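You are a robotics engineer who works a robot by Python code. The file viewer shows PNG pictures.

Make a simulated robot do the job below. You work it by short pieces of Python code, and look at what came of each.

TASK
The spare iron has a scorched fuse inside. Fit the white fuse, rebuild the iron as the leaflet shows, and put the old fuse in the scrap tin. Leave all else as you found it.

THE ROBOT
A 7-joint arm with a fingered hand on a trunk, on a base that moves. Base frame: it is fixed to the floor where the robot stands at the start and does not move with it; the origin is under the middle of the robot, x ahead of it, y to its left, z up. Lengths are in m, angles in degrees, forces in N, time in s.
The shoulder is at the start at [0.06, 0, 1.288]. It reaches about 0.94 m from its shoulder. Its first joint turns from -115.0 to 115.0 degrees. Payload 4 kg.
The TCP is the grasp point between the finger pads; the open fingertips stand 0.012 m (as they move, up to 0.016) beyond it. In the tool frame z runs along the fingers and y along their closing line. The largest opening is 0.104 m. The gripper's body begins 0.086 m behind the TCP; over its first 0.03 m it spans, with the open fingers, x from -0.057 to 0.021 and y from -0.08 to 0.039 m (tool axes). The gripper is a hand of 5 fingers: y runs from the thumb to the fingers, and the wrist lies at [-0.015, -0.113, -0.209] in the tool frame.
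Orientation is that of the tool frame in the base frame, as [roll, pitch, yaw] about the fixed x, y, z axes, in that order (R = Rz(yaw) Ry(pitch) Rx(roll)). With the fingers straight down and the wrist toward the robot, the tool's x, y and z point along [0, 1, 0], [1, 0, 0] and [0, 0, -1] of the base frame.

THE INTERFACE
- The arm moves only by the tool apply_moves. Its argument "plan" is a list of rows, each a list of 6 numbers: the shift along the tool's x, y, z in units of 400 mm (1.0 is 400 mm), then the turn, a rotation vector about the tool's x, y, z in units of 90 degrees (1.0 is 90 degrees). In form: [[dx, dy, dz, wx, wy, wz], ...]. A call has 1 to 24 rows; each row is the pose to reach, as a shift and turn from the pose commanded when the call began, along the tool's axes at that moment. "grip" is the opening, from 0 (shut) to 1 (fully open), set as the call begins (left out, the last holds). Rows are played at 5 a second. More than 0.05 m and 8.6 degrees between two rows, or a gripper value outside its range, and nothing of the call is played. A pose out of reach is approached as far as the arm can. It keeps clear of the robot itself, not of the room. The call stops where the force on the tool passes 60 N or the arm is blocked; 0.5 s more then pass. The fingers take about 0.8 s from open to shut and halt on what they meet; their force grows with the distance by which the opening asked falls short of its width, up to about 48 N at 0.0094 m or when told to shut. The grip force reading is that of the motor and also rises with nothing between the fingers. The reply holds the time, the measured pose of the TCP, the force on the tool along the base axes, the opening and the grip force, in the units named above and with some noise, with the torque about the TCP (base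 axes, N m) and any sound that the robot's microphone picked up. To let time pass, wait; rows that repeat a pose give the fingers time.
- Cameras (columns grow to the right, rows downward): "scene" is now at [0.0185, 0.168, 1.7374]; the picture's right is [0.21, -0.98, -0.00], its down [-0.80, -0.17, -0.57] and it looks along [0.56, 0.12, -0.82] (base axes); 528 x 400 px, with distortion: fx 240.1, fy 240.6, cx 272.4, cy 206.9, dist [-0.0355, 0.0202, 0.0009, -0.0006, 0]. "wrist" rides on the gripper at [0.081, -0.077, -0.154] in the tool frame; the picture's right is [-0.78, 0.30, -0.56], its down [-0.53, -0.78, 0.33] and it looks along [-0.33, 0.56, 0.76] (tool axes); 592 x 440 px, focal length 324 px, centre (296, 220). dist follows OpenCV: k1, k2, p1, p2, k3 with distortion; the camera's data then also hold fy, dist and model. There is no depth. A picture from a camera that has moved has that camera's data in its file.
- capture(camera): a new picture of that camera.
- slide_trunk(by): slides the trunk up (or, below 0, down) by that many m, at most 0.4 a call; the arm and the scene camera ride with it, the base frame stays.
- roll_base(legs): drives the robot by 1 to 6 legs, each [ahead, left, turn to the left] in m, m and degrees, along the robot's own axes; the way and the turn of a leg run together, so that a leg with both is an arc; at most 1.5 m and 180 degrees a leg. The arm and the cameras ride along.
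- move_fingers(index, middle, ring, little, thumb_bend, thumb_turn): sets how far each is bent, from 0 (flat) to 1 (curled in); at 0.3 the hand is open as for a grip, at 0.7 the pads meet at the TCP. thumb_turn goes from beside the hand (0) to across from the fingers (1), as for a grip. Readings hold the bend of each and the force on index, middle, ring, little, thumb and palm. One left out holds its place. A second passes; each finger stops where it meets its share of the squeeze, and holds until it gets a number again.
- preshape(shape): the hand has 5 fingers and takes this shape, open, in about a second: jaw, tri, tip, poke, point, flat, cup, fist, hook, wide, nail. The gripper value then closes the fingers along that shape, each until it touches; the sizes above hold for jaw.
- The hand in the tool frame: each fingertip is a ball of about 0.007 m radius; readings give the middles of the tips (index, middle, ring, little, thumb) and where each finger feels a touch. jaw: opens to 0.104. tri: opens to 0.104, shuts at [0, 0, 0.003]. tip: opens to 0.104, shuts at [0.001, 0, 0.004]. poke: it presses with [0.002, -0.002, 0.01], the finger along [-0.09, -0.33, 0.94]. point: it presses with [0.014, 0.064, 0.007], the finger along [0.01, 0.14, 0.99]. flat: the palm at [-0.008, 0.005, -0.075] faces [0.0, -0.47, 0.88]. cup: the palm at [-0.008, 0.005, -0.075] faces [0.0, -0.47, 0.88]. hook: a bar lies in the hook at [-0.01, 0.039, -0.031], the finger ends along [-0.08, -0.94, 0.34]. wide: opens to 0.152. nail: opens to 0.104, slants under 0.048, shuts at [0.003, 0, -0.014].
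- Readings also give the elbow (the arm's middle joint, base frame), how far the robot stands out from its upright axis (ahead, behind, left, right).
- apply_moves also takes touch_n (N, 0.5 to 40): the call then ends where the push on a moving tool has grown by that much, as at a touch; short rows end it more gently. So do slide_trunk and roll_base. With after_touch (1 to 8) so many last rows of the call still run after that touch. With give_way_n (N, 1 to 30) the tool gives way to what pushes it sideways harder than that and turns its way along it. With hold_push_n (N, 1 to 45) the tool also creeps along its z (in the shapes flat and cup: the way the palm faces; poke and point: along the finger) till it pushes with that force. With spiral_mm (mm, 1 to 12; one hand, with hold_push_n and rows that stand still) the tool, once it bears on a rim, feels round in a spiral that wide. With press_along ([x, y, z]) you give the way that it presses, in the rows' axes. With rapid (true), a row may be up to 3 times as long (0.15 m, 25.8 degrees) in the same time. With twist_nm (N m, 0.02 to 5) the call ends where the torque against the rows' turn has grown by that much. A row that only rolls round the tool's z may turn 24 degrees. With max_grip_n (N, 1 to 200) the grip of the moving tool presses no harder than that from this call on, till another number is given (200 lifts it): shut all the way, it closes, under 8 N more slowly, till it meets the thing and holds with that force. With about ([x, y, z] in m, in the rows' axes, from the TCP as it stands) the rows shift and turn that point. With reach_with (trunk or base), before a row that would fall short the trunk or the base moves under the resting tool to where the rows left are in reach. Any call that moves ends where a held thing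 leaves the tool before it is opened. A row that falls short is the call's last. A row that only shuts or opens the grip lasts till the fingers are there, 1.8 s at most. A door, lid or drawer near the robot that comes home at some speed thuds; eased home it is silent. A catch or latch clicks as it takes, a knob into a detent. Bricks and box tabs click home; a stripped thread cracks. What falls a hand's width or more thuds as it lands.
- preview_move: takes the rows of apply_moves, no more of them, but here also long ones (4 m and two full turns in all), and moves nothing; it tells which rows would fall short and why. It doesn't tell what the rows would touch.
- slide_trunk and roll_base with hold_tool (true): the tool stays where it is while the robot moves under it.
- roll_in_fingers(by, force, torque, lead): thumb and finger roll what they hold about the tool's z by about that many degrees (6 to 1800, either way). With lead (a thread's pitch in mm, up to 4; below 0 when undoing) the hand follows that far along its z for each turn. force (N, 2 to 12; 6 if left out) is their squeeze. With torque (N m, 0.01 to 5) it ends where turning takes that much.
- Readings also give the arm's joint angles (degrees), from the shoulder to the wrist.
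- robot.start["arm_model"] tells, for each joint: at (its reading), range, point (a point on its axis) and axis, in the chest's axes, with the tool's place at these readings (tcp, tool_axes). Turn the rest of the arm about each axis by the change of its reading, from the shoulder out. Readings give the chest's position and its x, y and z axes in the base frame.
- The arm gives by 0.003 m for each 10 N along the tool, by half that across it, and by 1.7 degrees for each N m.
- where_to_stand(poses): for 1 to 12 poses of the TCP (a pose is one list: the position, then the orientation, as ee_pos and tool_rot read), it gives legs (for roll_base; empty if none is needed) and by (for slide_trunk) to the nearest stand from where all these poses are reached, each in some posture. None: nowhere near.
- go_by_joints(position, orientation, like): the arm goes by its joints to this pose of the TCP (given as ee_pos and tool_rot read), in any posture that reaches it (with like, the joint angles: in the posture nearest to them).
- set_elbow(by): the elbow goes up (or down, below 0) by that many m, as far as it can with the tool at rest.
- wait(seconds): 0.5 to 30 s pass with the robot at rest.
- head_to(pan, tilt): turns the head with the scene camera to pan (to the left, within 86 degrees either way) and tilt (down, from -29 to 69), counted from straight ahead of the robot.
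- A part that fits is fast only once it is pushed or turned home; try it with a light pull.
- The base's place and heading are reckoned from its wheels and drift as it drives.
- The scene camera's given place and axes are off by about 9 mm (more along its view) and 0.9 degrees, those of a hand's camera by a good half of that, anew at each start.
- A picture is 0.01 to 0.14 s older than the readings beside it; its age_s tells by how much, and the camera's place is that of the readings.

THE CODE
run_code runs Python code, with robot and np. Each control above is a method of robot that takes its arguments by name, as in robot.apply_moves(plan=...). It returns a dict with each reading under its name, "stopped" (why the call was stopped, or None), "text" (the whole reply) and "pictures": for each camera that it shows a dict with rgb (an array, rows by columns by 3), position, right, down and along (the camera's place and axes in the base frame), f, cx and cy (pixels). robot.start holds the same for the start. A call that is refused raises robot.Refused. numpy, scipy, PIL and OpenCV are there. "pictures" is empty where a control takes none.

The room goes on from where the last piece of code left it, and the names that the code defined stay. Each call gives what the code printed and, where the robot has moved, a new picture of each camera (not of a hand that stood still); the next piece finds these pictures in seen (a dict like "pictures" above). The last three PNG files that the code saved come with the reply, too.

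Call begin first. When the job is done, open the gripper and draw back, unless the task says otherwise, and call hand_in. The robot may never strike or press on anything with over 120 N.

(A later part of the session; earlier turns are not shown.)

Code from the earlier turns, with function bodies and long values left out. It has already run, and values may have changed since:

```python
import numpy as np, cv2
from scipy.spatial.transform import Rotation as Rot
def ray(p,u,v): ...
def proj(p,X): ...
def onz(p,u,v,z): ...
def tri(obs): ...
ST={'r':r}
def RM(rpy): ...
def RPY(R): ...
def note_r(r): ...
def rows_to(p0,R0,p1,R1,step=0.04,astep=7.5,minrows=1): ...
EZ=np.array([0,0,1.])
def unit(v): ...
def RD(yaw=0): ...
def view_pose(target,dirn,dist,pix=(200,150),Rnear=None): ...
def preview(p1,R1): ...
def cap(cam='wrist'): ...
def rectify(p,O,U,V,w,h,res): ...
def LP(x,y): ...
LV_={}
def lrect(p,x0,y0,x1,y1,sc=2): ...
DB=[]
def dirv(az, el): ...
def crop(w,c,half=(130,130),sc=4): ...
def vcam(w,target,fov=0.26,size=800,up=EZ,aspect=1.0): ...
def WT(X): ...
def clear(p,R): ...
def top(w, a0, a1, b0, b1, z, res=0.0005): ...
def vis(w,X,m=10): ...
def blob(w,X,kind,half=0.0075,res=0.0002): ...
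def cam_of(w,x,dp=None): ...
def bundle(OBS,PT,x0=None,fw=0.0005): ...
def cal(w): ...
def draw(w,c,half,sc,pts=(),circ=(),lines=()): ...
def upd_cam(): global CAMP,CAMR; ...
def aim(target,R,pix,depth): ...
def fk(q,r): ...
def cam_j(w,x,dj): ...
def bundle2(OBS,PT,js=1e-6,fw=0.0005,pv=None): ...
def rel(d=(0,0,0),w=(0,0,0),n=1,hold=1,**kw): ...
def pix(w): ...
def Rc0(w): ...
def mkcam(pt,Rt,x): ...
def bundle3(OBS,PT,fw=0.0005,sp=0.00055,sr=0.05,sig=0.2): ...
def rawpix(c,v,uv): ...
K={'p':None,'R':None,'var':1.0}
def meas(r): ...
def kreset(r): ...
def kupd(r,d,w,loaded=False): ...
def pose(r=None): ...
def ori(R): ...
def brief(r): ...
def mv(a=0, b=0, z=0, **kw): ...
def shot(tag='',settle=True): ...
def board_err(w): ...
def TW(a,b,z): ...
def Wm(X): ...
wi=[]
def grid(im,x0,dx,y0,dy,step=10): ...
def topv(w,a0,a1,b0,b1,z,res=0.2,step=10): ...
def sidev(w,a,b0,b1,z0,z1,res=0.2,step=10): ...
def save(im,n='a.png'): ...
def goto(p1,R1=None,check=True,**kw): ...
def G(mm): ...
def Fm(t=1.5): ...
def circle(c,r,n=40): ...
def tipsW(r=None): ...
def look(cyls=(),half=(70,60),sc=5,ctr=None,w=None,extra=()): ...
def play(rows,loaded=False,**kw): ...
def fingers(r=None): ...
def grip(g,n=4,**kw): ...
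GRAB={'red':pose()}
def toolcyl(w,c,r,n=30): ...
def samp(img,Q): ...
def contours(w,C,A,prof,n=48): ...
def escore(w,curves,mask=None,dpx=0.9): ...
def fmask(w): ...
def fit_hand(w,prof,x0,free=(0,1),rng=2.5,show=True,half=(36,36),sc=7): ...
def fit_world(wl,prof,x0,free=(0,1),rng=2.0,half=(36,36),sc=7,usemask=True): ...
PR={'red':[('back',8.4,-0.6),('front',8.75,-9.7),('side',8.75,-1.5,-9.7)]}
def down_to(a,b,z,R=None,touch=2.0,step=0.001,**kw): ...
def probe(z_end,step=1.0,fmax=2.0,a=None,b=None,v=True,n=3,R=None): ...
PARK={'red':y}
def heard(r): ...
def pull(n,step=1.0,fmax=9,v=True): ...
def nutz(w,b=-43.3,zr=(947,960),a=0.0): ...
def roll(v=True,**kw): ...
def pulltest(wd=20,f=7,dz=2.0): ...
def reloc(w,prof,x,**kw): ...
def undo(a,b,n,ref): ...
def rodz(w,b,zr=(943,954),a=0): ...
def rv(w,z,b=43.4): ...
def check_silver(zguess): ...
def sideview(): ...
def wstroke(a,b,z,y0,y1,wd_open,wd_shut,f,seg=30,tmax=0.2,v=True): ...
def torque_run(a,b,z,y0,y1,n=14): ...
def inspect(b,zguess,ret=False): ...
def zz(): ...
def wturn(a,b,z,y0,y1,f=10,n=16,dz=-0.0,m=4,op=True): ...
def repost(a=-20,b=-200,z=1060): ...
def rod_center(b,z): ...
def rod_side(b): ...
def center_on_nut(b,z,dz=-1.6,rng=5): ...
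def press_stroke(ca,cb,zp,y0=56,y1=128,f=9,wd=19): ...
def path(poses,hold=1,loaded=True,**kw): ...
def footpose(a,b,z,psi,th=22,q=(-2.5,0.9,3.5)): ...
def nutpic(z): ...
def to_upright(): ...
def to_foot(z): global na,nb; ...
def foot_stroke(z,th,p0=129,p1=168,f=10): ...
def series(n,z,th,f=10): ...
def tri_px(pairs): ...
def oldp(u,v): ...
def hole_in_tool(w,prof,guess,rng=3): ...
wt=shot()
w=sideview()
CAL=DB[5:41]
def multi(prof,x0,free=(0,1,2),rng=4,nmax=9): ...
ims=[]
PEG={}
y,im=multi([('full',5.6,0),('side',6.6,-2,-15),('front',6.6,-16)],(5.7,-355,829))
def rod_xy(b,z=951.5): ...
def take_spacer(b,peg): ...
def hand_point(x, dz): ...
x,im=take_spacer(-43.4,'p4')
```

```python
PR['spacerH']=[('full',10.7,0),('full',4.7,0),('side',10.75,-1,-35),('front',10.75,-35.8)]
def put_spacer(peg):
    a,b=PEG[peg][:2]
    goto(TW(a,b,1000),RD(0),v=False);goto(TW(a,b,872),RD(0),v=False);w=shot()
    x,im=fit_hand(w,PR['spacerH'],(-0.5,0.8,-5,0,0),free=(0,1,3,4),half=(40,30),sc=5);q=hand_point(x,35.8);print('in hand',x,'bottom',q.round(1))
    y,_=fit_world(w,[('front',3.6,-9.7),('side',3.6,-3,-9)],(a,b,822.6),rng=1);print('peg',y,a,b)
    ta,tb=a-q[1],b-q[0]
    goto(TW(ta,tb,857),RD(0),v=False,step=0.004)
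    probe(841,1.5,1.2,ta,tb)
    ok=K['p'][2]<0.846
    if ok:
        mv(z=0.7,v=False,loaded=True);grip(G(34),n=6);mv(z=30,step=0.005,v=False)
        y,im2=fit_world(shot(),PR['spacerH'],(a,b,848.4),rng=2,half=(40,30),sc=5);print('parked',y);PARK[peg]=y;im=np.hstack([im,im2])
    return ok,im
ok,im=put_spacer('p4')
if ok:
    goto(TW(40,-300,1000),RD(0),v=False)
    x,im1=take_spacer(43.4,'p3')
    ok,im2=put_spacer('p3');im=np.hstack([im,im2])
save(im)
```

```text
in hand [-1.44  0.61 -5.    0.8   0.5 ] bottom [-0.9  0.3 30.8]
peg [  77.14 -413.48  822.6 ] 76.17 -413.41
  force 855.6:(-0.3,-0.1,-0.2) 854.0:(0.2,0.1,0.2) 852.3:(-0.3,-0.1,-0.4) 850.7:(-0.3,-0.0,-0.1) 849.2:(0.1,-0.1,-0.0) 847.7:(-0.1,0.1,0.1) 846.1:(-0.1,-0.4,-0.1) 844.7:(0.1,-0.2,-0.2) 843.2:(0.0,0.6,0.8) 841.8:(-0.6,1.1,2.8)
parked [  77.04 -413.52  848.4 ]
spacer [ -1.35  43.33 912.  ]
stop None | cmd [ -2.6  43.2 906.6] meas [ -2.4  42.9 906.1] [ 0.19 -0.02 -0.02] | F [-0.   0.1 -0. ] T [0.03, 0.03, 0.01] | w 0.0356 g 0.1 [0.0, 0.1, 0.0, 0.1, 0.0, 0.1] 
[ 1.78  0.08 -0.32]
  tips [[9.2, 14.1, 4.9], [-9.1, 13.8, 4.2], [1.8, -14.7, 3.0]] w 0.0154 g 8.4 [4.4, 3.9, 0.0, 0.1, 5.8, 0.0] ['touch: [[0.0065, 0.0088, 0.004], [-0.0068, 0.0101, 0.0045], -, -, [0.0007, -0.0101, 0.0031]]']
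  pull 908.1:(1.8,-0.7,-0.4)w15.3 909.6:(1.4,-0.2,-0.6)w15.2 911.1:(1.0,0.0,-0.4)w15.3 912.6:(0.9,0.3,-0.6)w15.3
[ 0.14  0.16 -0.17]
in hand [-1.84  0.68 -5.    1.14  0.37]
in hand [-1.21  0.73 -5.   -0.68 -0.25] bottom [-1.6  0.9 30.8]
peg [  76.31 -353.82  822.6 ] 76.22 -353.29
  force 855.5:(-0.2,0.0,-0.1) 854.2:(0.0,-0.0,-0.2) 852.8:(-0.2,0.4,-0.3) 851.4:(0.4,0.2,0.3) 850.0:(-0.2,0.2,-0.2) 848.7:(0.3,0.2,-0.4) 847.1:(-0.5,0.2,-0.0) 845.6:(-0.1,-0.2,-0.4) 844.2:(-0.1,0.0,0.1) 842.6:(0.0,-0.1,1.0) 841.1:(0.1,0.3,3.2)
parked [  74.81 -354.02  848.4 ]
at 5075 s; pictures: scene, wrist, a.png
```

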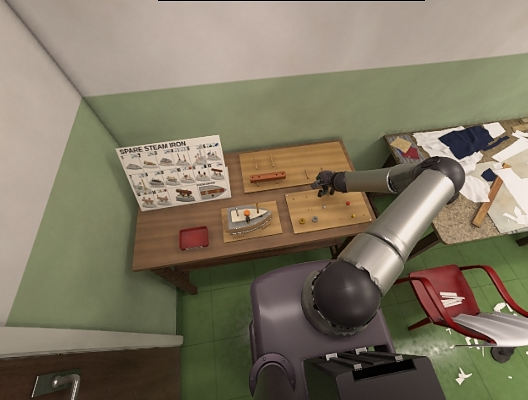

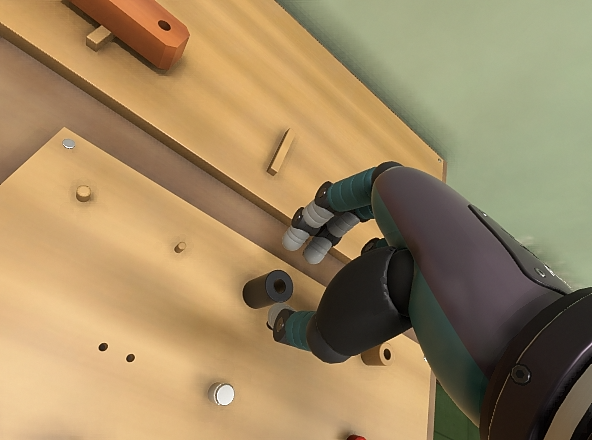

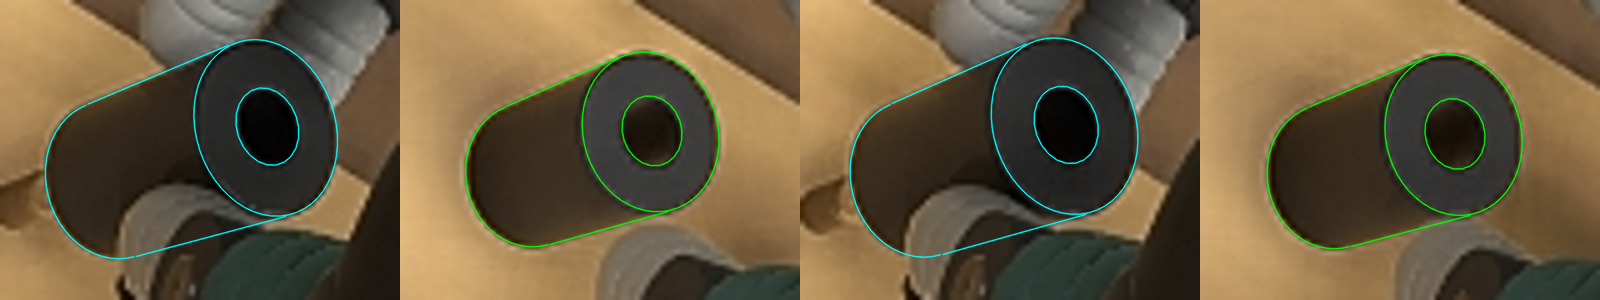

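```python
PR['valve']=[('full',7.6,0),('back',8.75,-1.2),('side',8.75,-2,-20)]
goto(TW(20,-250,1000),RD(0),v=False);grip(G(30),n=3)
goto(TW(-33,0,1000),RD(45),v=False);goto(TW(-33,2,975),RD(90),v=False);w1=shot()
goto(TW(-33,2,925),RD(90),v=False,step=0.008);w2=shot()
y,im=fit_world([w1,w2],PR['valve'],(-33,3.5,901),free=(0,1,2),rng=3,half=(36,30),sc=6);print('valve',y,ST['r']['joint angles'])
VAL=y
down_to(y[0],y[1]-1.2,897,RD(90),touch=3,step=0.004)
r=grip(G(10),n=8,max_grip_n=9);print(Fm());fingers()
GRAB['valve']=pose()
F,h=pull(8,1.0,9);fingers()
save(np.hstack([im,look([],half=(36,30),sc=6)]))
```

```text
valve [-31.69   4.67 899.97] [19.5, 76.5, 33.3, 95.5, 13.0, 18.1, -112.8]
stop None | cmd [-31.8   3.5 896.9] meas [-32.1   3.6 896.8] [90.21  0.05 -0.2 ] | F [-0.1  0.1 -0.4] T [0.0, 0.01, 0.02] | w 0.0314 g 0.1 [0.0, 0.0, 0.0, 0.1, 0.0, 0.0] 
[0.18 0.2  0.16]
  tips [[8.8, 11.9, 4.2], [-9.2, 10.7, 2.7], [0.2, -13.9, 2.4]] w 0.0146 g 6.1 [2.3, 1.7, 0.0, 0.0, 3.8, 0.0] ['touch: [[0.0061, 0.0086, 0.0038], [-0.0051, 0.0069, 0.0029], -, -, [0.0017, -0.0093, 0.002]]']
  pull 897.9:(0.6,0.0,0.2)w14.3 898.9:(-0.1,0.2,-2.0)w10.6 899.9:(-0.1,-0.3,-2.2)w11.6 900.9:(0.2,-0.3,-1.4)w10.7 901.9:(0.1,-0.1,-2.5)w9.5 902.9:(0.1,0.2,-0.6)w8.7 903.9:(0.1,-0.0,-1.9)w10.4 904.9:(0.0,-0.3,-1.7)w10.3
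  tips [[9.1, 12.3, 3.8], [-8.5, 11.2, 4.0], [0.5, -14.3, 3.0]] w 0.0103 g 3.2 [2.8, 1.9, 0.0, 0.0, 3.9, 0.1] ['touch: [[0.0064, 0.0076, 0.0039], [-0.0037, 0.0067, 0.004], -, -, [0.0019, -0.0078, 0.0026]]']
at 5108 s; pictures: scene, wrist, a.png
```

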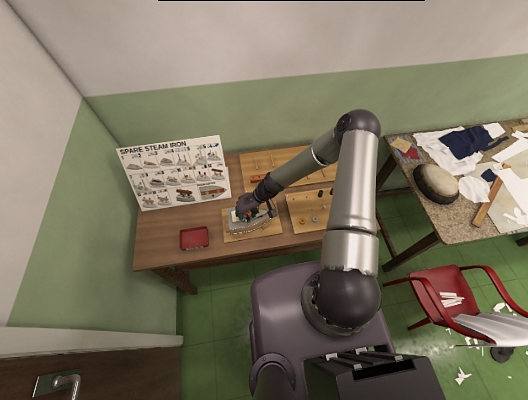

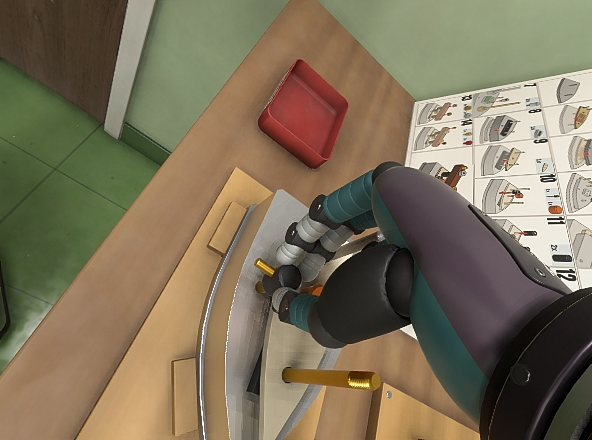

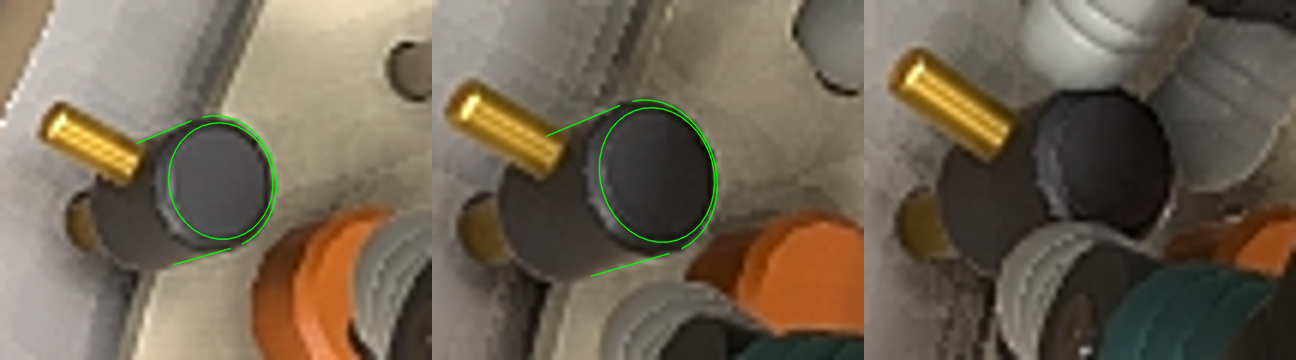

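```python
grip(G(28),n=5);goto(TW(-32.3,3.2,895.5),RD(90),v=False,step=0.003)
w=shot();y,im=fit_world(w,PR['valve'],(-32.3,4,900.5),rng=2,half=(36,30),sc=6);print(y)
r=grip(G(5),n=9,max_grip_n=10);print(Fm());fingers()
GRAB['valve']=pose()
F,h=pull(7,1.0,9);fingers()
save(np.hstack([im,look([],half=(36,30),sc=6)]))
```

```text
[-33.26   3.99 900.5 ]
[ 0.06 -0.05  0.05]
  tips [[8.5, 13.5, 3.8], [-9.0, 11.1, 4.2], [-0.3, -12.3, 2.9]] w 0.0114 g 7.3 [3.6, 2.4, 0.0, 0.0, 5.5, 0.1] ['touch: [[0.0052, 0.0096, 0.0045], [-0.0053, 0.007, 0.0031], -, -, [0.0013, -0.0065, 0.0035]]']
  pull 896.9:(0.6,0.0,-1.0)w11.3 897.9:(0.6,0.3,-1.1)w11.3 898.9:(0.7,-0.2,-2.3)w10.7 899.9:(-0.0,0.1,-2.2)w10.7 900.9:(0.6,0.1,-3.1)w10.6 901.9:(0.5,0.1,-3.3)w10.8 902.9:(0.1,-0.0,-4.5)w11.0
  tips [[9.3, 12.2, 4.1], [-7.5, 11.1, 3.6], [0.8, -12.0, 2.1]] w 0.011 g 10.0 [6.6, 4.8, 0.1, 0.0, 8.4, 0.0] ['touch: [[0.0064, 0.0095, 0.0046], [-0.0044, 0.0081, 0.0053], -, -, [0.0015, -0.0062, 0.0034]]']
at 5126 s; pictures: scene, wrist, a.png
```

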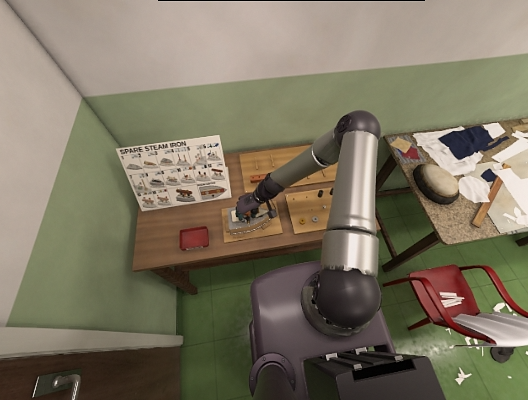

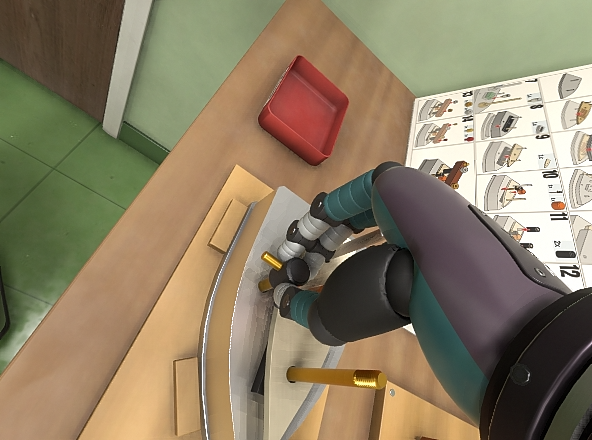

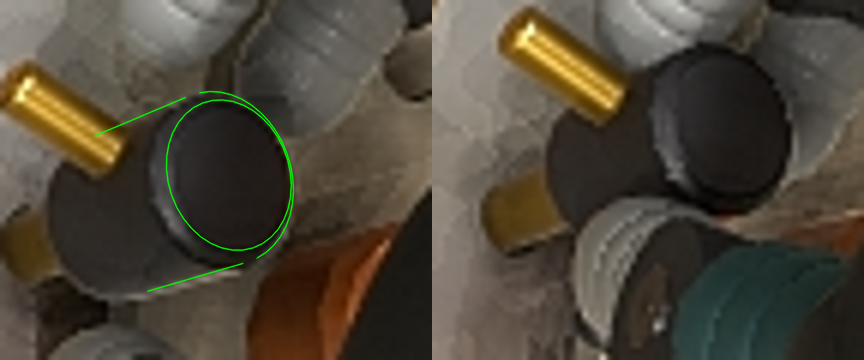

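```python
F,h=pull(4,0.8,8);fingers()
w=shot()
print('plate hole brass',fit_world(w,[('front',4.6,0)],(0,-43.4,876.3),usemask=False,rng=3)[0])
save(look([(0,-43.4,876.3,4.6),(0,3.7,894.3,12.5),(-32.8,3.5,862,3.5)],w=w,half=(80,90),sc=4,ctr=TW(-20,-15,880)))
```

```text
pull 903.7:(0.8,-0.0,-4.6)w10.4 904.5:(1.0,-0.5,-4.7)w10.4 905.3:(0.5,0.0,-5.8)w10.3 906.1:(1.1,0.1,-6.9)w10.3
  tips [[9.3, 12.2, 4.1], [-7.5, 11.1, 3.6], [0.0, -13.4, 3.3]] w 0.0103 g 9.5 [6.2, 5.2, 0.1, 0.0, 7.7, 0.1] ['touch: [[0.0058, 0.0098, 0.0041], [-0.0043, 0.0082, 0.0064], -, -, [0.0008, -0.0076, 0.003]]']
plate hole brass [  0.64 -43.89 876.3 ]
at 5131 s; pictures: scene, wrist, a.png
```

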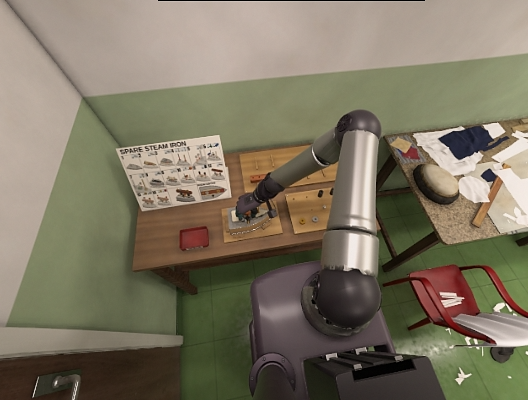

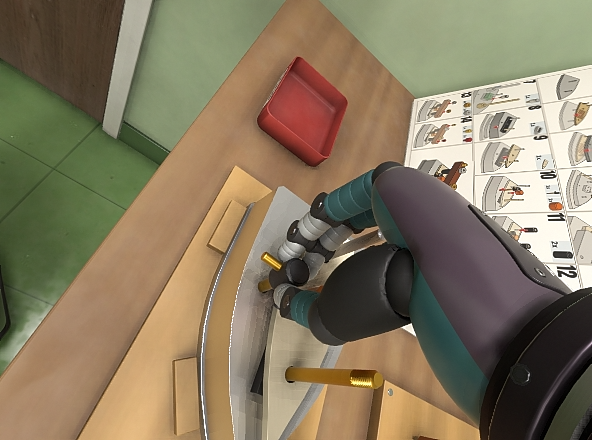

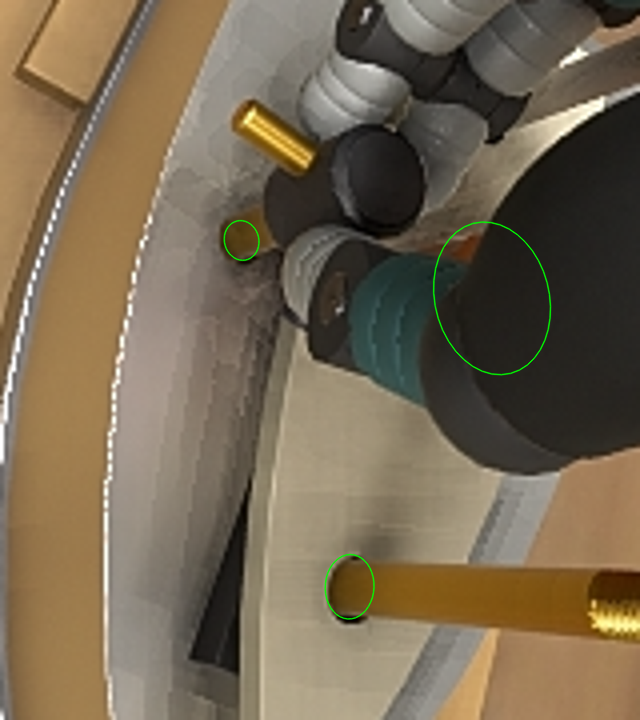

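```python
PR['valve2']=[('full',7.6,0),('full',8.7,-1.2),('side',8.75,-2,-21),('front',8.75,-22)]
def valz(w,a=-32.6,b=3.8):
    m=fmask(w)
    return np.round(max((escore(w,contours(w,TW(a,b+db,z),EZ,PR['valve2']),m),z,db) for z in np.arange(897,918,0.2) for db in np.arange(-1.5,1.6,0.5))[1:],1)
print(valz(w2),valz(DB[-3]),valz(DB[-2]),valz(w))
for i in range(3):
    F,h=pull(2,0.8,10);print(valz(shot()))
    if h or F[2]<-9.5:break
fingers()
```

```text
[901.8   0. ] [899.4   0.5] [905.6   1.5] [906.2   1.5]
  pull 906.9:(0.6,0.4,-8.2)w10.2 907.7:(0.3,-0.1,-8.0)w10.2
[906.6   1.5]
  pull 908.5:(0.5,-0.1,-8.0)w10.2 909.3:(0.3,-0.1,-7.8)w10.5
[906.2   1.5]
  pull 910.1:(0.3,0.1,-7.5)w10.5 910.9:(0.2,-0.1,-7.4)w10.5
[906.2   0.5]
  tips [[8.5, 13.6, 4.3], [-8.6, 9.7, 4.2], [-0.1, -11.4, 2.8]] w 0.0105 g 10.4 [5.7, 4.0, 0.1, 0.0, 7.5, 0.0] ['touch: [[0.0061, 0.01, 0.0044], [-0.0053, 0.0068, 0.0037], -, -, [0.0011, -0.0073, 0.0026]]']
at 5141 s; pictures: scene, wrist
```

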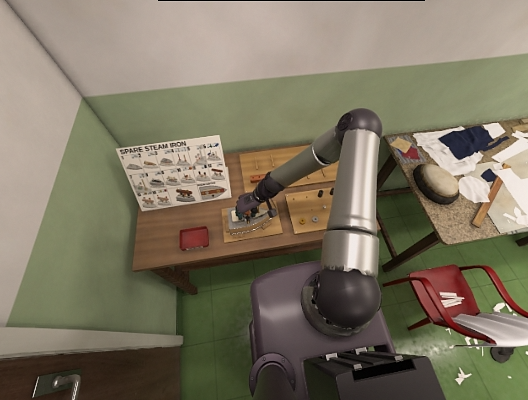

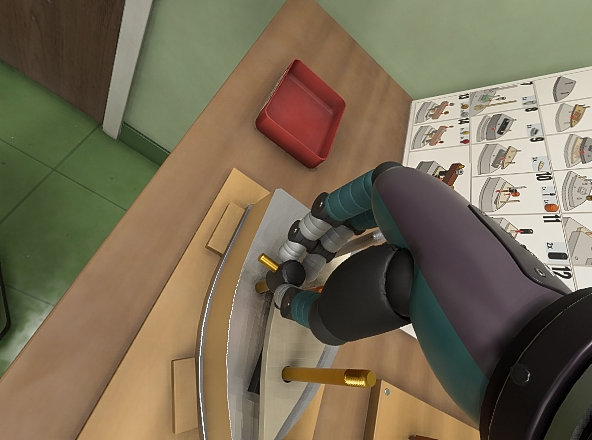

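```python
for i in range(14):
    r=mv(z=-1.0,v=False,loaded=True);F=Fm(0.5)
    if F[2]>0.5:break
print(Wm(K['p']),F,valz(shot()))
grip(G(28),n=5);goto(TW(-32.6,2.8,895.5),RD(90),v=False,step=0.003);print(valz(shot()))
save(np.hstack([lrect(LV_[6],715,510,960,815,3),lrect(LV_[9],560,830,900,1105,3.328)[:915]]))
```

```text
[-32.3   3.  899.9] [-0.13  0.13  4.13] [898.8   1.5]
[899.4   1.5]
at 5159 s; pictures: scene, wrist, a.png
```

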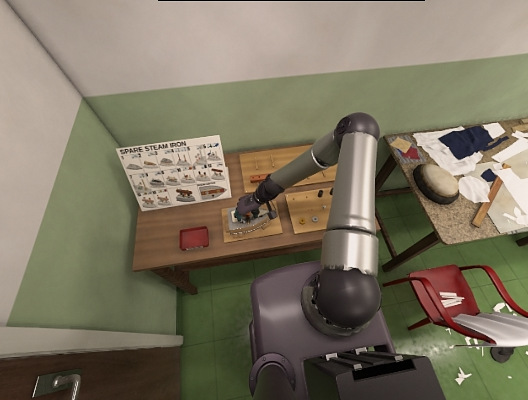

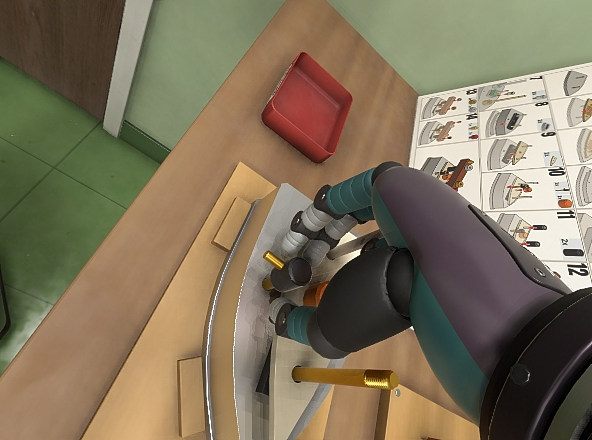

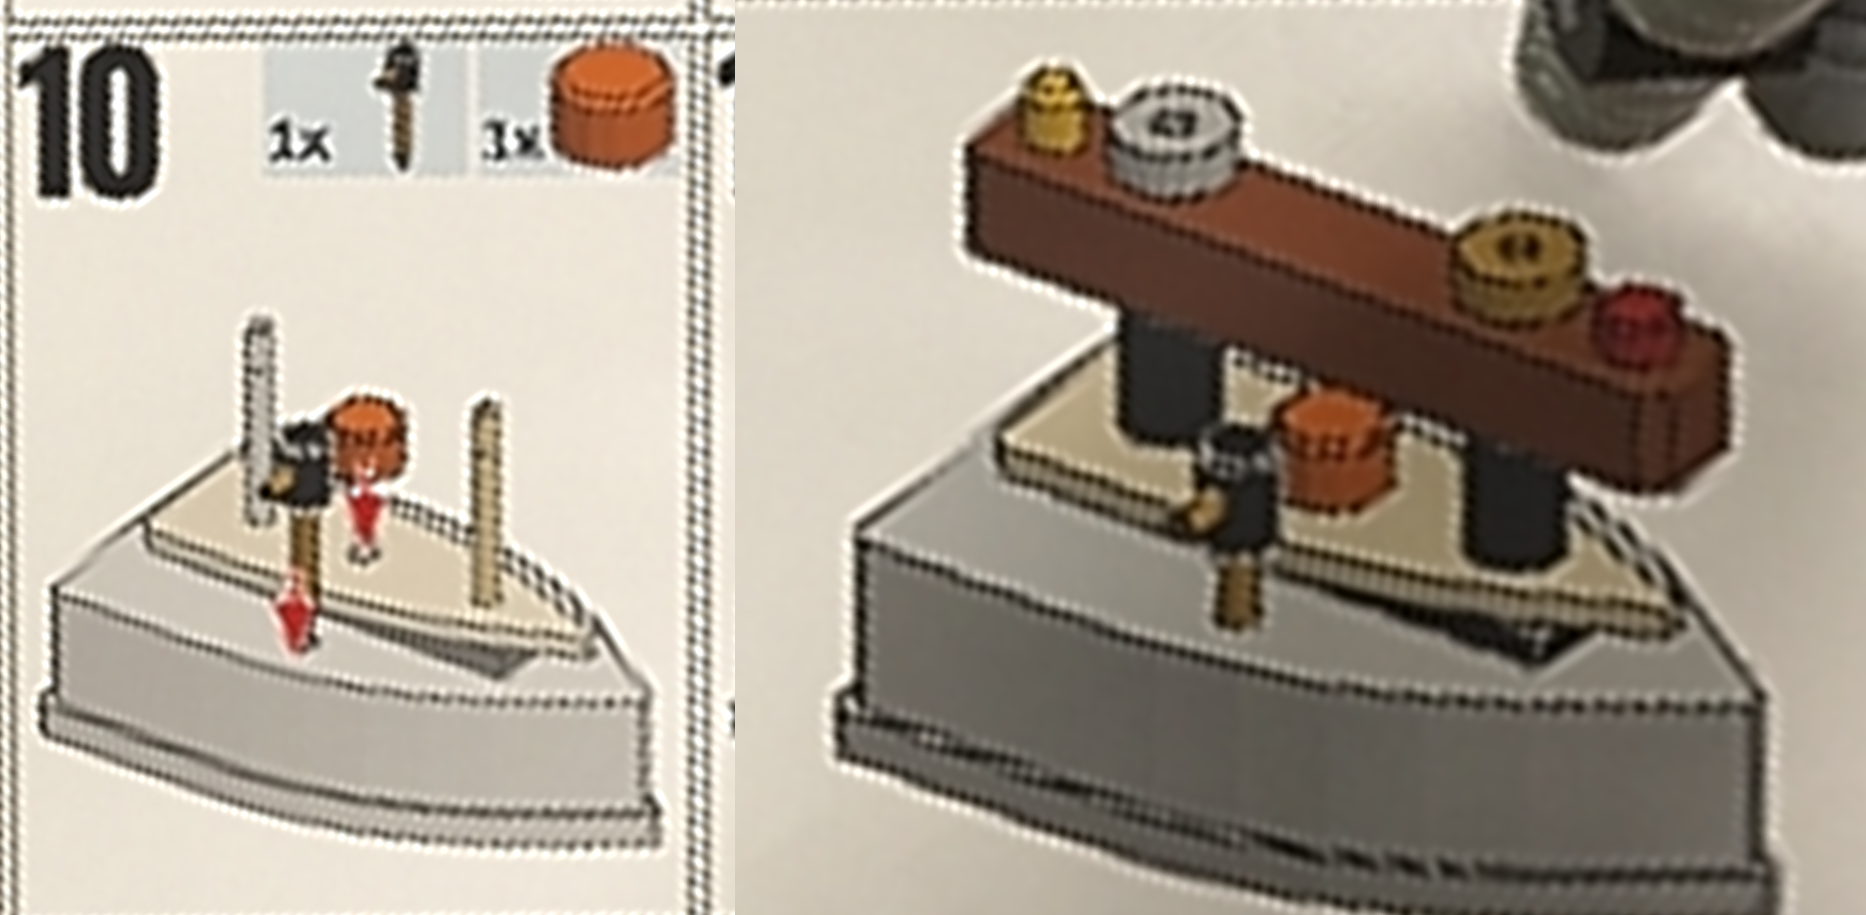

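```python
import inspect as _ins
print(Wm(K['p']), np.round(K['R'],3))
g=[k for k,v in list(globals().items()) if callable(v) and not k.startswith('_')]
print(g)
w=shot()
save(w['rgb'],'w.png')
```

```text
[-32.1   2.1 895.5] [[-0.971  0.238 -0.   ]
 [ 0.238  0.971 -0.001]
 [-0.    -0.001 -1.   ]]
['Rot', 'ray', 'proj', 'onz', 'tri', 'brief', 'RM', 'RPY', 'note_r', 'pose', 'rows_to', 'goto', 'unit', 'RD', 'view_pose', 'preview', 'cap', 'rectify', 'LP', 'clear', 'lrect', 'top', 'shot', 'dirv', 'crop', 'vcam', 'TW', 'WT', 'pix', 'least_squares', 'vis', 'blob', 'cam_of', 'bundle', 'cal', 'draw', 'upd_cam', 'aim', 'fk', 'cam_j', 'bundle2', 'board_err', 'rel', 'Rc0', 'mkcam', 'bundle3', 'rawpix', 'meas', 'kreset', 'kupd', 'ori', 'play', 'mv', 'grip', 'Wm', 'grid', 'topv', 'sidev', 'save', 'G', 'Fm', 'circle', 'tipsW', 'look', 'fingers', 'toolcyl', 'minimize', 'samp', 'contours', 'escore', 'fmask', 'fit_hand', 'fit_world', 'down_to', 'probe', 'heard', 'pull', 'roll', 'nutz', 'pulltest', 'undo', 'reloc', 'rodz', 'rv', 'check_silver', 'sideview', 'wstroke', 'torque_run', 'wturn', 'inspect', 'center_on_nut', 'zz', 'repost', 'rod_center', 'rod_side', 'press_stroke', 'path', 'footpose', 'foot_stroke', 'nutpic', 'series', 'to_upright', 'to_foot', 'tri_px', 'oldp', 'hole_in_tool', 'multi', 'rod_xy', 'take_spacer', 'hand_point', 'put_spacer', 'valz']
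at 5159 s; pictures: scene, wrist, w.png
```

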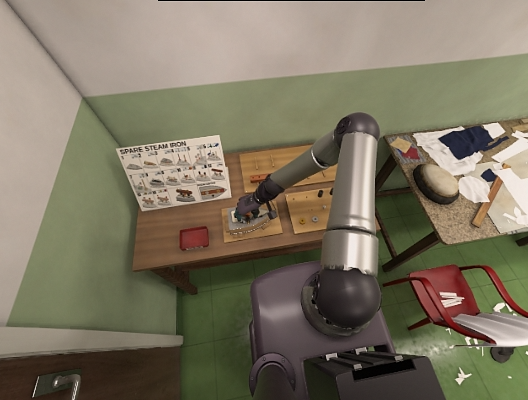

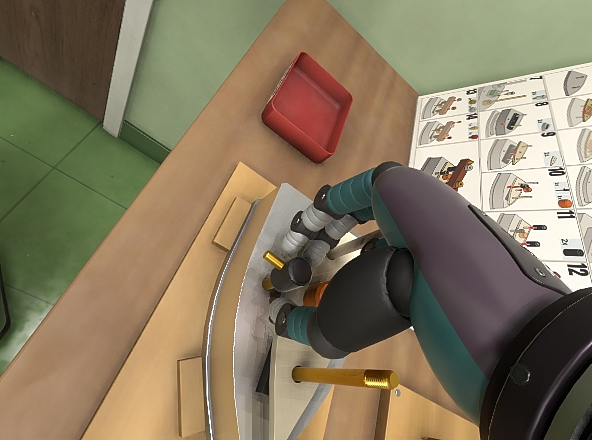

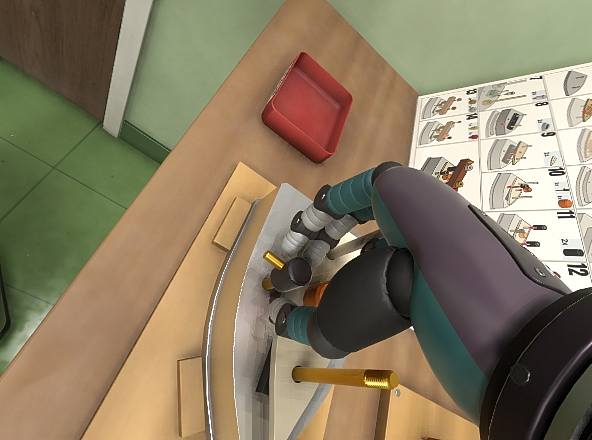

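```python
goto(TW(-32.6,2.8,895.5),RD(90),v=False)
F0=Fm(1.0); print(F0)
r0=ST['r']; print({k:r0[k] for k in r0 if k not in('text','pictures')})
grip(G(5),n=6,max_grip_n=10)
fingers()
def tq(t=1.0):
    r=robot.wait(seconds=t); ST['r']=r
    return r
r=tq(); print(r['text'][:900])
```

```text
[ 0.21 -0.2  -0.14]
{'stopped': None, 't': 5160.8, 'ee_pos': [0.6947, 0.2755, 0.8937], 'tool_rot': [179.7, 0.0, 166.7], 'contact_force': [0.1, 0.3, 0.0], 'mean force': [0.16, -0.24, -0.14], 'wrist_torque': [0.01, -0.02, -0.02], 'grip_width': 0.0291, 'grasp_force': 0.0, 'shape': 'tri', 'bend': [0.59, 0.59, 0.95, 0.96, 0.58, 1.0], 'finger forces': [0.0, 0.1, 0.0, 0.1, 0.1, 0.1], 'fingertips': [[0.009, 0.0197, 0.0047], [-0.0086, 0.0212, 0.0048], [-0.0243, -0.0066, -0.056], [-0.0371, -0.0078, -0.0621], [-0.0001, -0.0219, 0.0026]], 'joint angles': [19.7, 81.7, 33.4, 92.2, 10.9, 17.3, -113.7], 'elbow': [0.5446, 0.0196, 1.3938], 'trunk travel left (down, up)': [-0.924, 0.066], 'robot x, y, heading': [0.1991, 0.2288, -14.9], 'stands out': [0.535, 0.276, 0.276, 0.276], 'chest position': [0.2056, 0.2312, 1.345], 'chest axes': [[0.9664, -0.257, -0.0019], [0.257, 0.9664, -0.0005], [0.0019, 0.0, 1.0]], 'head pan, tilt': [-10.0, 60.1], 'stops so far': '1, the hardest at 65 N'}
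  tips [[9.0, 12.9, 4.3], [-8.8, 11.4, 2.4], [-0.4, -12.3, 2.2]] w 0.0128 g 10.1 [6.3, 5.0, 0.0, 0.0, 8.0, 0.1] ['touch: [[0.0055, 0.009, 0.004], [-0.0051, 0.0077, 0.0034], -, -, [0.0002, -0.0073, 0.002]]']
t: 5163.9
ee_pos: [0.6947, 0.2756, 0.8935]
tool_rot: [179.7, 0.0, 166.7]
contact_force: [0.1, -0.5, -0.4]
mean force: [0.16, -0.28, -0.02]
wrist_torque: [0.02, 0.01, -0.01]
grip_width: 0.0128
grasp_force: 9.8
shape: tri
bend: [0.65, 0.68, 1.0, 1.0, 0.65, 1.0]
finger forces: [6.3, 4.9, 0.0, 0.0, 8.2, 0.0]
fingertips: [[0.009, 0.0129, 0.0043], [-0.0088, 0.0114, 0.0024], [-0.0248, -0.0038, -0.0658], [-0.0369, -0.0056, -0.0704], [-0.0004, -0.0123, 0.0022]]
touch: [[0.0063, 0.0082, 0.0036], [-0.0054, 0.0073, 0.004], -, -, [0.0012, -0.0067, 0.0019]]
joint angles: [19.7, 81.8, 33.4, 92.2, 10.9, 17.2, -113.7]
elbow: [0.5446, 0.0196, 1.3938]
trunk travel left (down, up): [-0.924, 0.066]
robot x, y, heading: [0.1991, 0.2288, -14.9]
stands out: [0.535, 0.276, 0.276, 0.276]
chest position: [0.2057, 0.2312, 1.345]
chest axes: [[0.9664, -0.257, -0.0019], [0.257, 0.9664, -0.0005], [0.002, 0.0, 1.0]]
he
at 5164 s; pictures: scene, wrist
```

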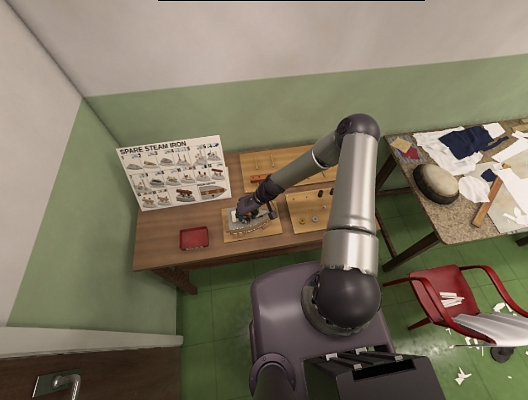

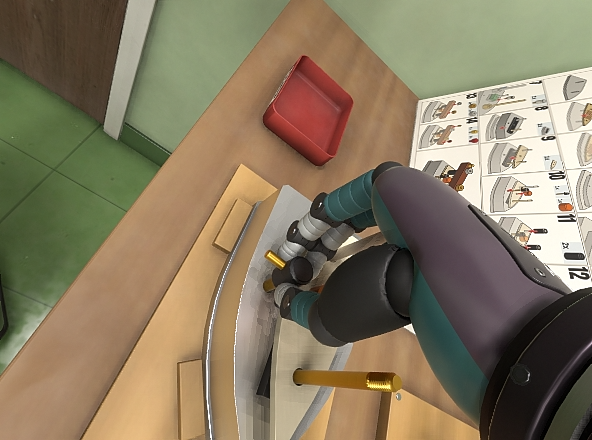

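```python
def Tz(n=6):
    v=[]
    for i in range(n):
        r=robot.wait(seconds=0.5); v.append(r['wrist_torque'])
    ST['r']=r
    return np.round(np.mean(v,0),3)
w0=shot()
print(Tz())
ims=[]
for y in (94,98,102,106):
    goto(TW(-32.6,2.8,895.5),RD(y),v=False,astep=2)
    print(y,Tz(),Fm(0.5),heard(ST['r']))
w1=shot()
def cr(w,box=(230,200,370,360),sc=5):
    import cv2
    x0,y0,x1,y1=box
    return cv2.resize(w['rgb'][y0:y1,x0:x1],None,fx=sc,fy=sc,interpolation=cv2.INTER_CUBIC)
save(np.hstack([cr(w0),cr(w1)]),'a.png')
```

```text
[ 0.022 -0.01  -0.002]
94 [-0.012 -0.015 -0.028] [ 0.23  0.25 -0.21] []
98 [ 0.007 -0.022 -0.013] [ 0.1  -0.45  0.41] []
102 [ 0.018  0.008 -0.023] [ 0.28 -0.25  0.12] []
106 [ 0.005 -0.007 -0.025] [0.26 0.   0.48] []
at 5186 s; pictures: scene, wrist, a.png
```

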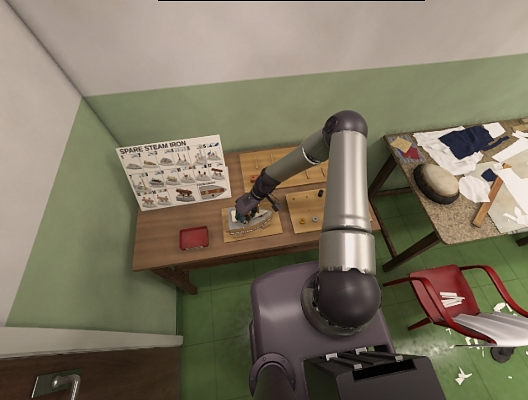

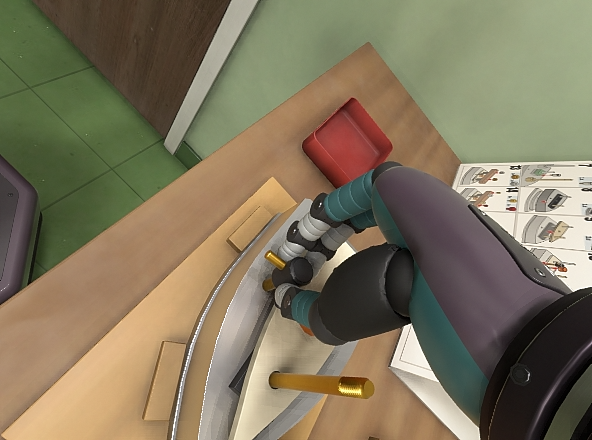

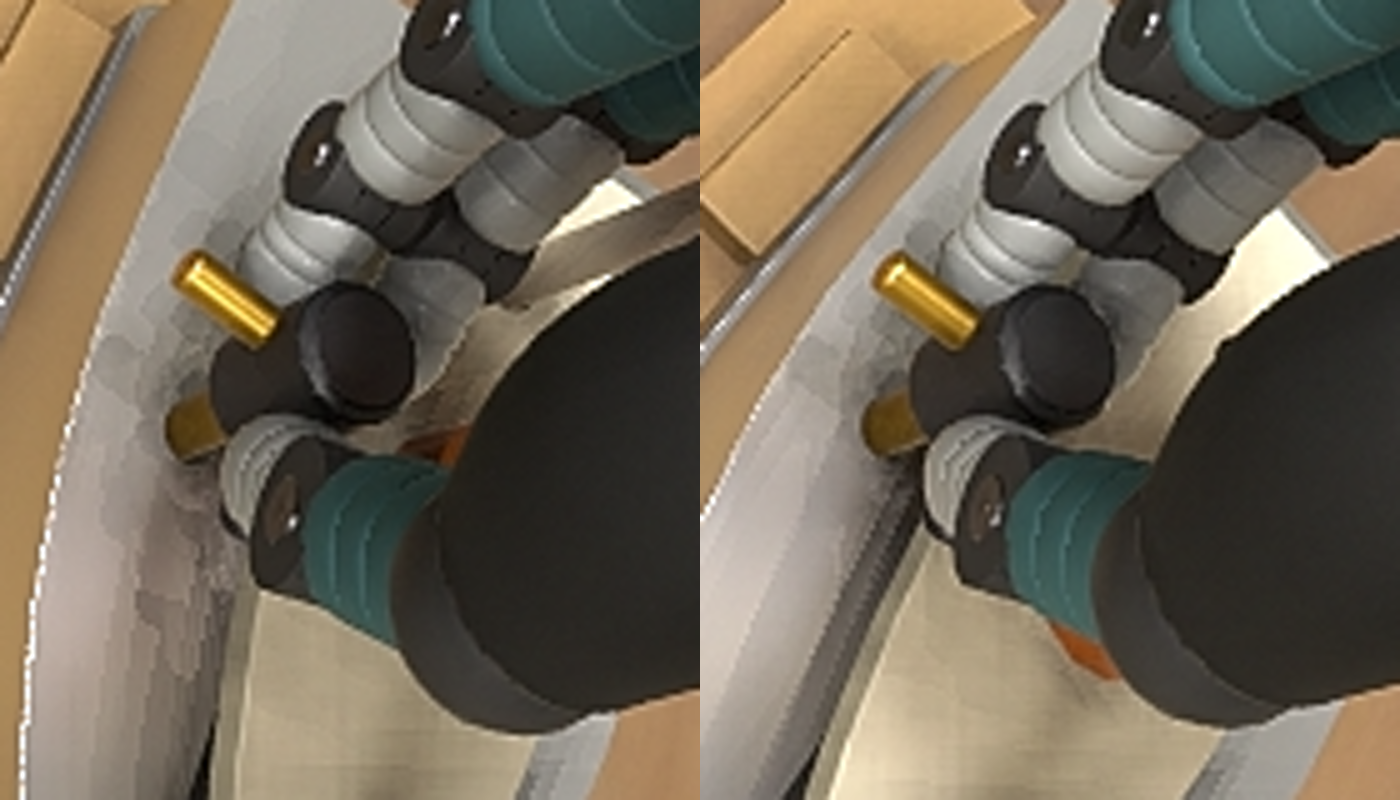

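```python
for y in (98,90,86,82,78,74):
    goto(TW(-32.6,2.8,895.5),RD(y),v=False,astep=2,twist_nm=0.12,check=False)
    t=Tz(5)
    print(y,t,Fm(0.5),heard(ST['r']))
    if abs(t[2])>0.08: break
w2=shot()
save(np.hstack([cr(w0),cr(w2)]),'a.png')
```

```text
98 [ 0.02  -0.002  0.028] [-0.28 -0.05  0.19] []
90 [0.014 0.008 0.01 ] [-0.08 -0.13 -0.57] []
86 [ 0.03  -0.006 -0.004] [-0.09  0.41  0.23] []
82 [ 0.014 -0.016  0.018] [-0.16  0.05 -0.32] []
78 [ 0.002 -0.004  0.008] [ 0.14 -0.13 -0.32] []
74 [ 0.02  -0.016  0.026] [-0.03  1.06 -0.17] []
at 5213 s; pictures: scene, wrist, a.png
```

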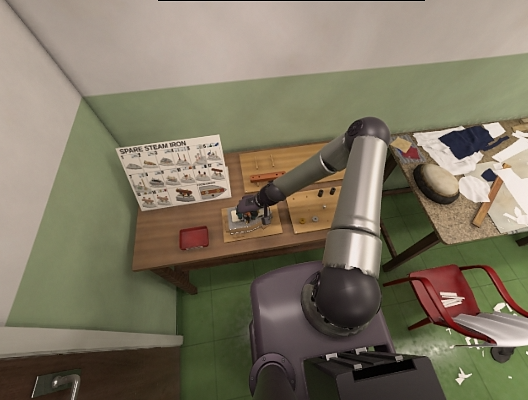

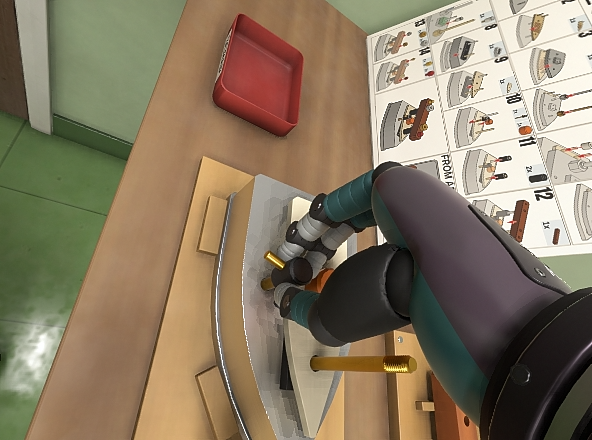

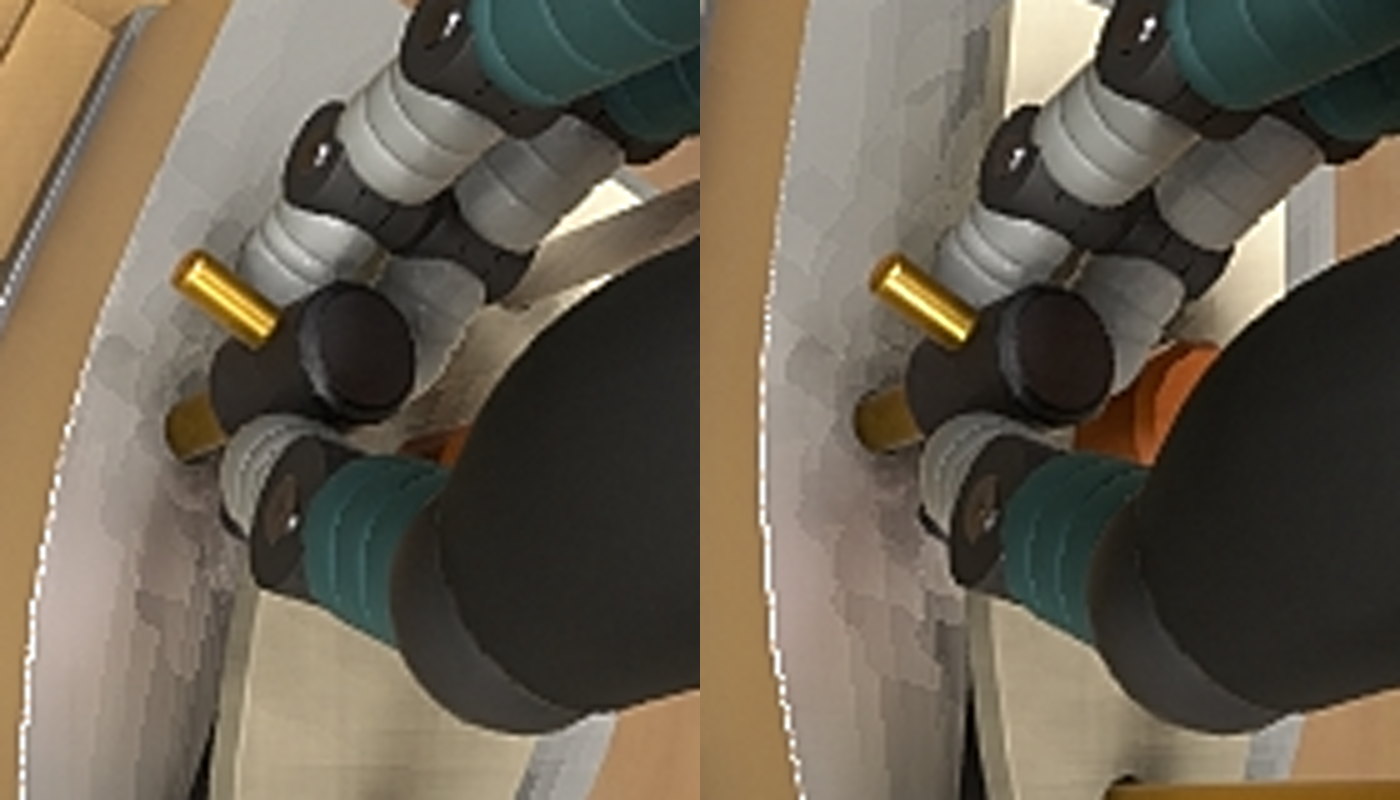

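```python
goto(TW(-32.6,2.8,895.5),RD(90),v=False,astep=2)
grip(G(0),n=6,max_grip_n=18)
fingers()
print(Fm(1))
w0=shot()
pull(14,step=1.0,fmax=11.5)
fingers()
w1=shot()
save(np.hstack([cr(w0),cr(w1)]),'a.png')
```

```text
tips [[8.8, 13.0, 3.5], [-8.3, 11.2, 2.9], [-0.9, -11.7, 2.2]] w 0.0106 g 17.5 [10.5, 7.6, 0.0, 0.1, 14.8, 0.0] ['touch: [[0.0066, 0.009, 0.0036], [-0.0054, 0.0083, 0.005], -, -, [0.0004, -0.0071, 0.0014]]']
[ 0.14  0.17 -0.31]
  pull 896.4:(0.2,0.2,-0.6)w10.7 897.4:(0.3,-0.1,-3.1)w10.7 898.4:(0.4,0.6,-2.5)w10.7 899.4:(0.8,0.8,-3.1)w10.7 900.4:(0.7,0.0,-3.3)w10.6 901.4:(0.8,0.1,-4.7)w10.6 902.4:(0.6,-0.3,-5.1)w10.6 903.4:(0.7,-0.5,-5.7)w10.6 904.4:(0.6,-0.2,-6.3)w10.5 905.4:(0.7,-0.0,-9.2)w10.7 906.4:(1.0,0.2,-9.6)w10.7 907.4:(0.6,-0.5,-11.0)w10.7 908.4:(0.7,-0.1,-10.6)w10.7 909.4:(0.2,-0.1,-0.3)w10.9['heard: pop']
  tips [[9.3, 12.0, 4.2], [-7.0, 11.1, 2.4], [-0.2, -12.2, 1.8]] w 0.0109 g 18.2 [12.1, 9.8, 0.0, 0.0, 15.9, 0.0] ['touch: [[0.0055, 0.0089, 0.0037], [-0.0039, 0.0081, 0.0067], -, -, [0.0008, -0.0068, 0.0024]]']
at 5236 s; pictures: scene, wrist, a.png
```

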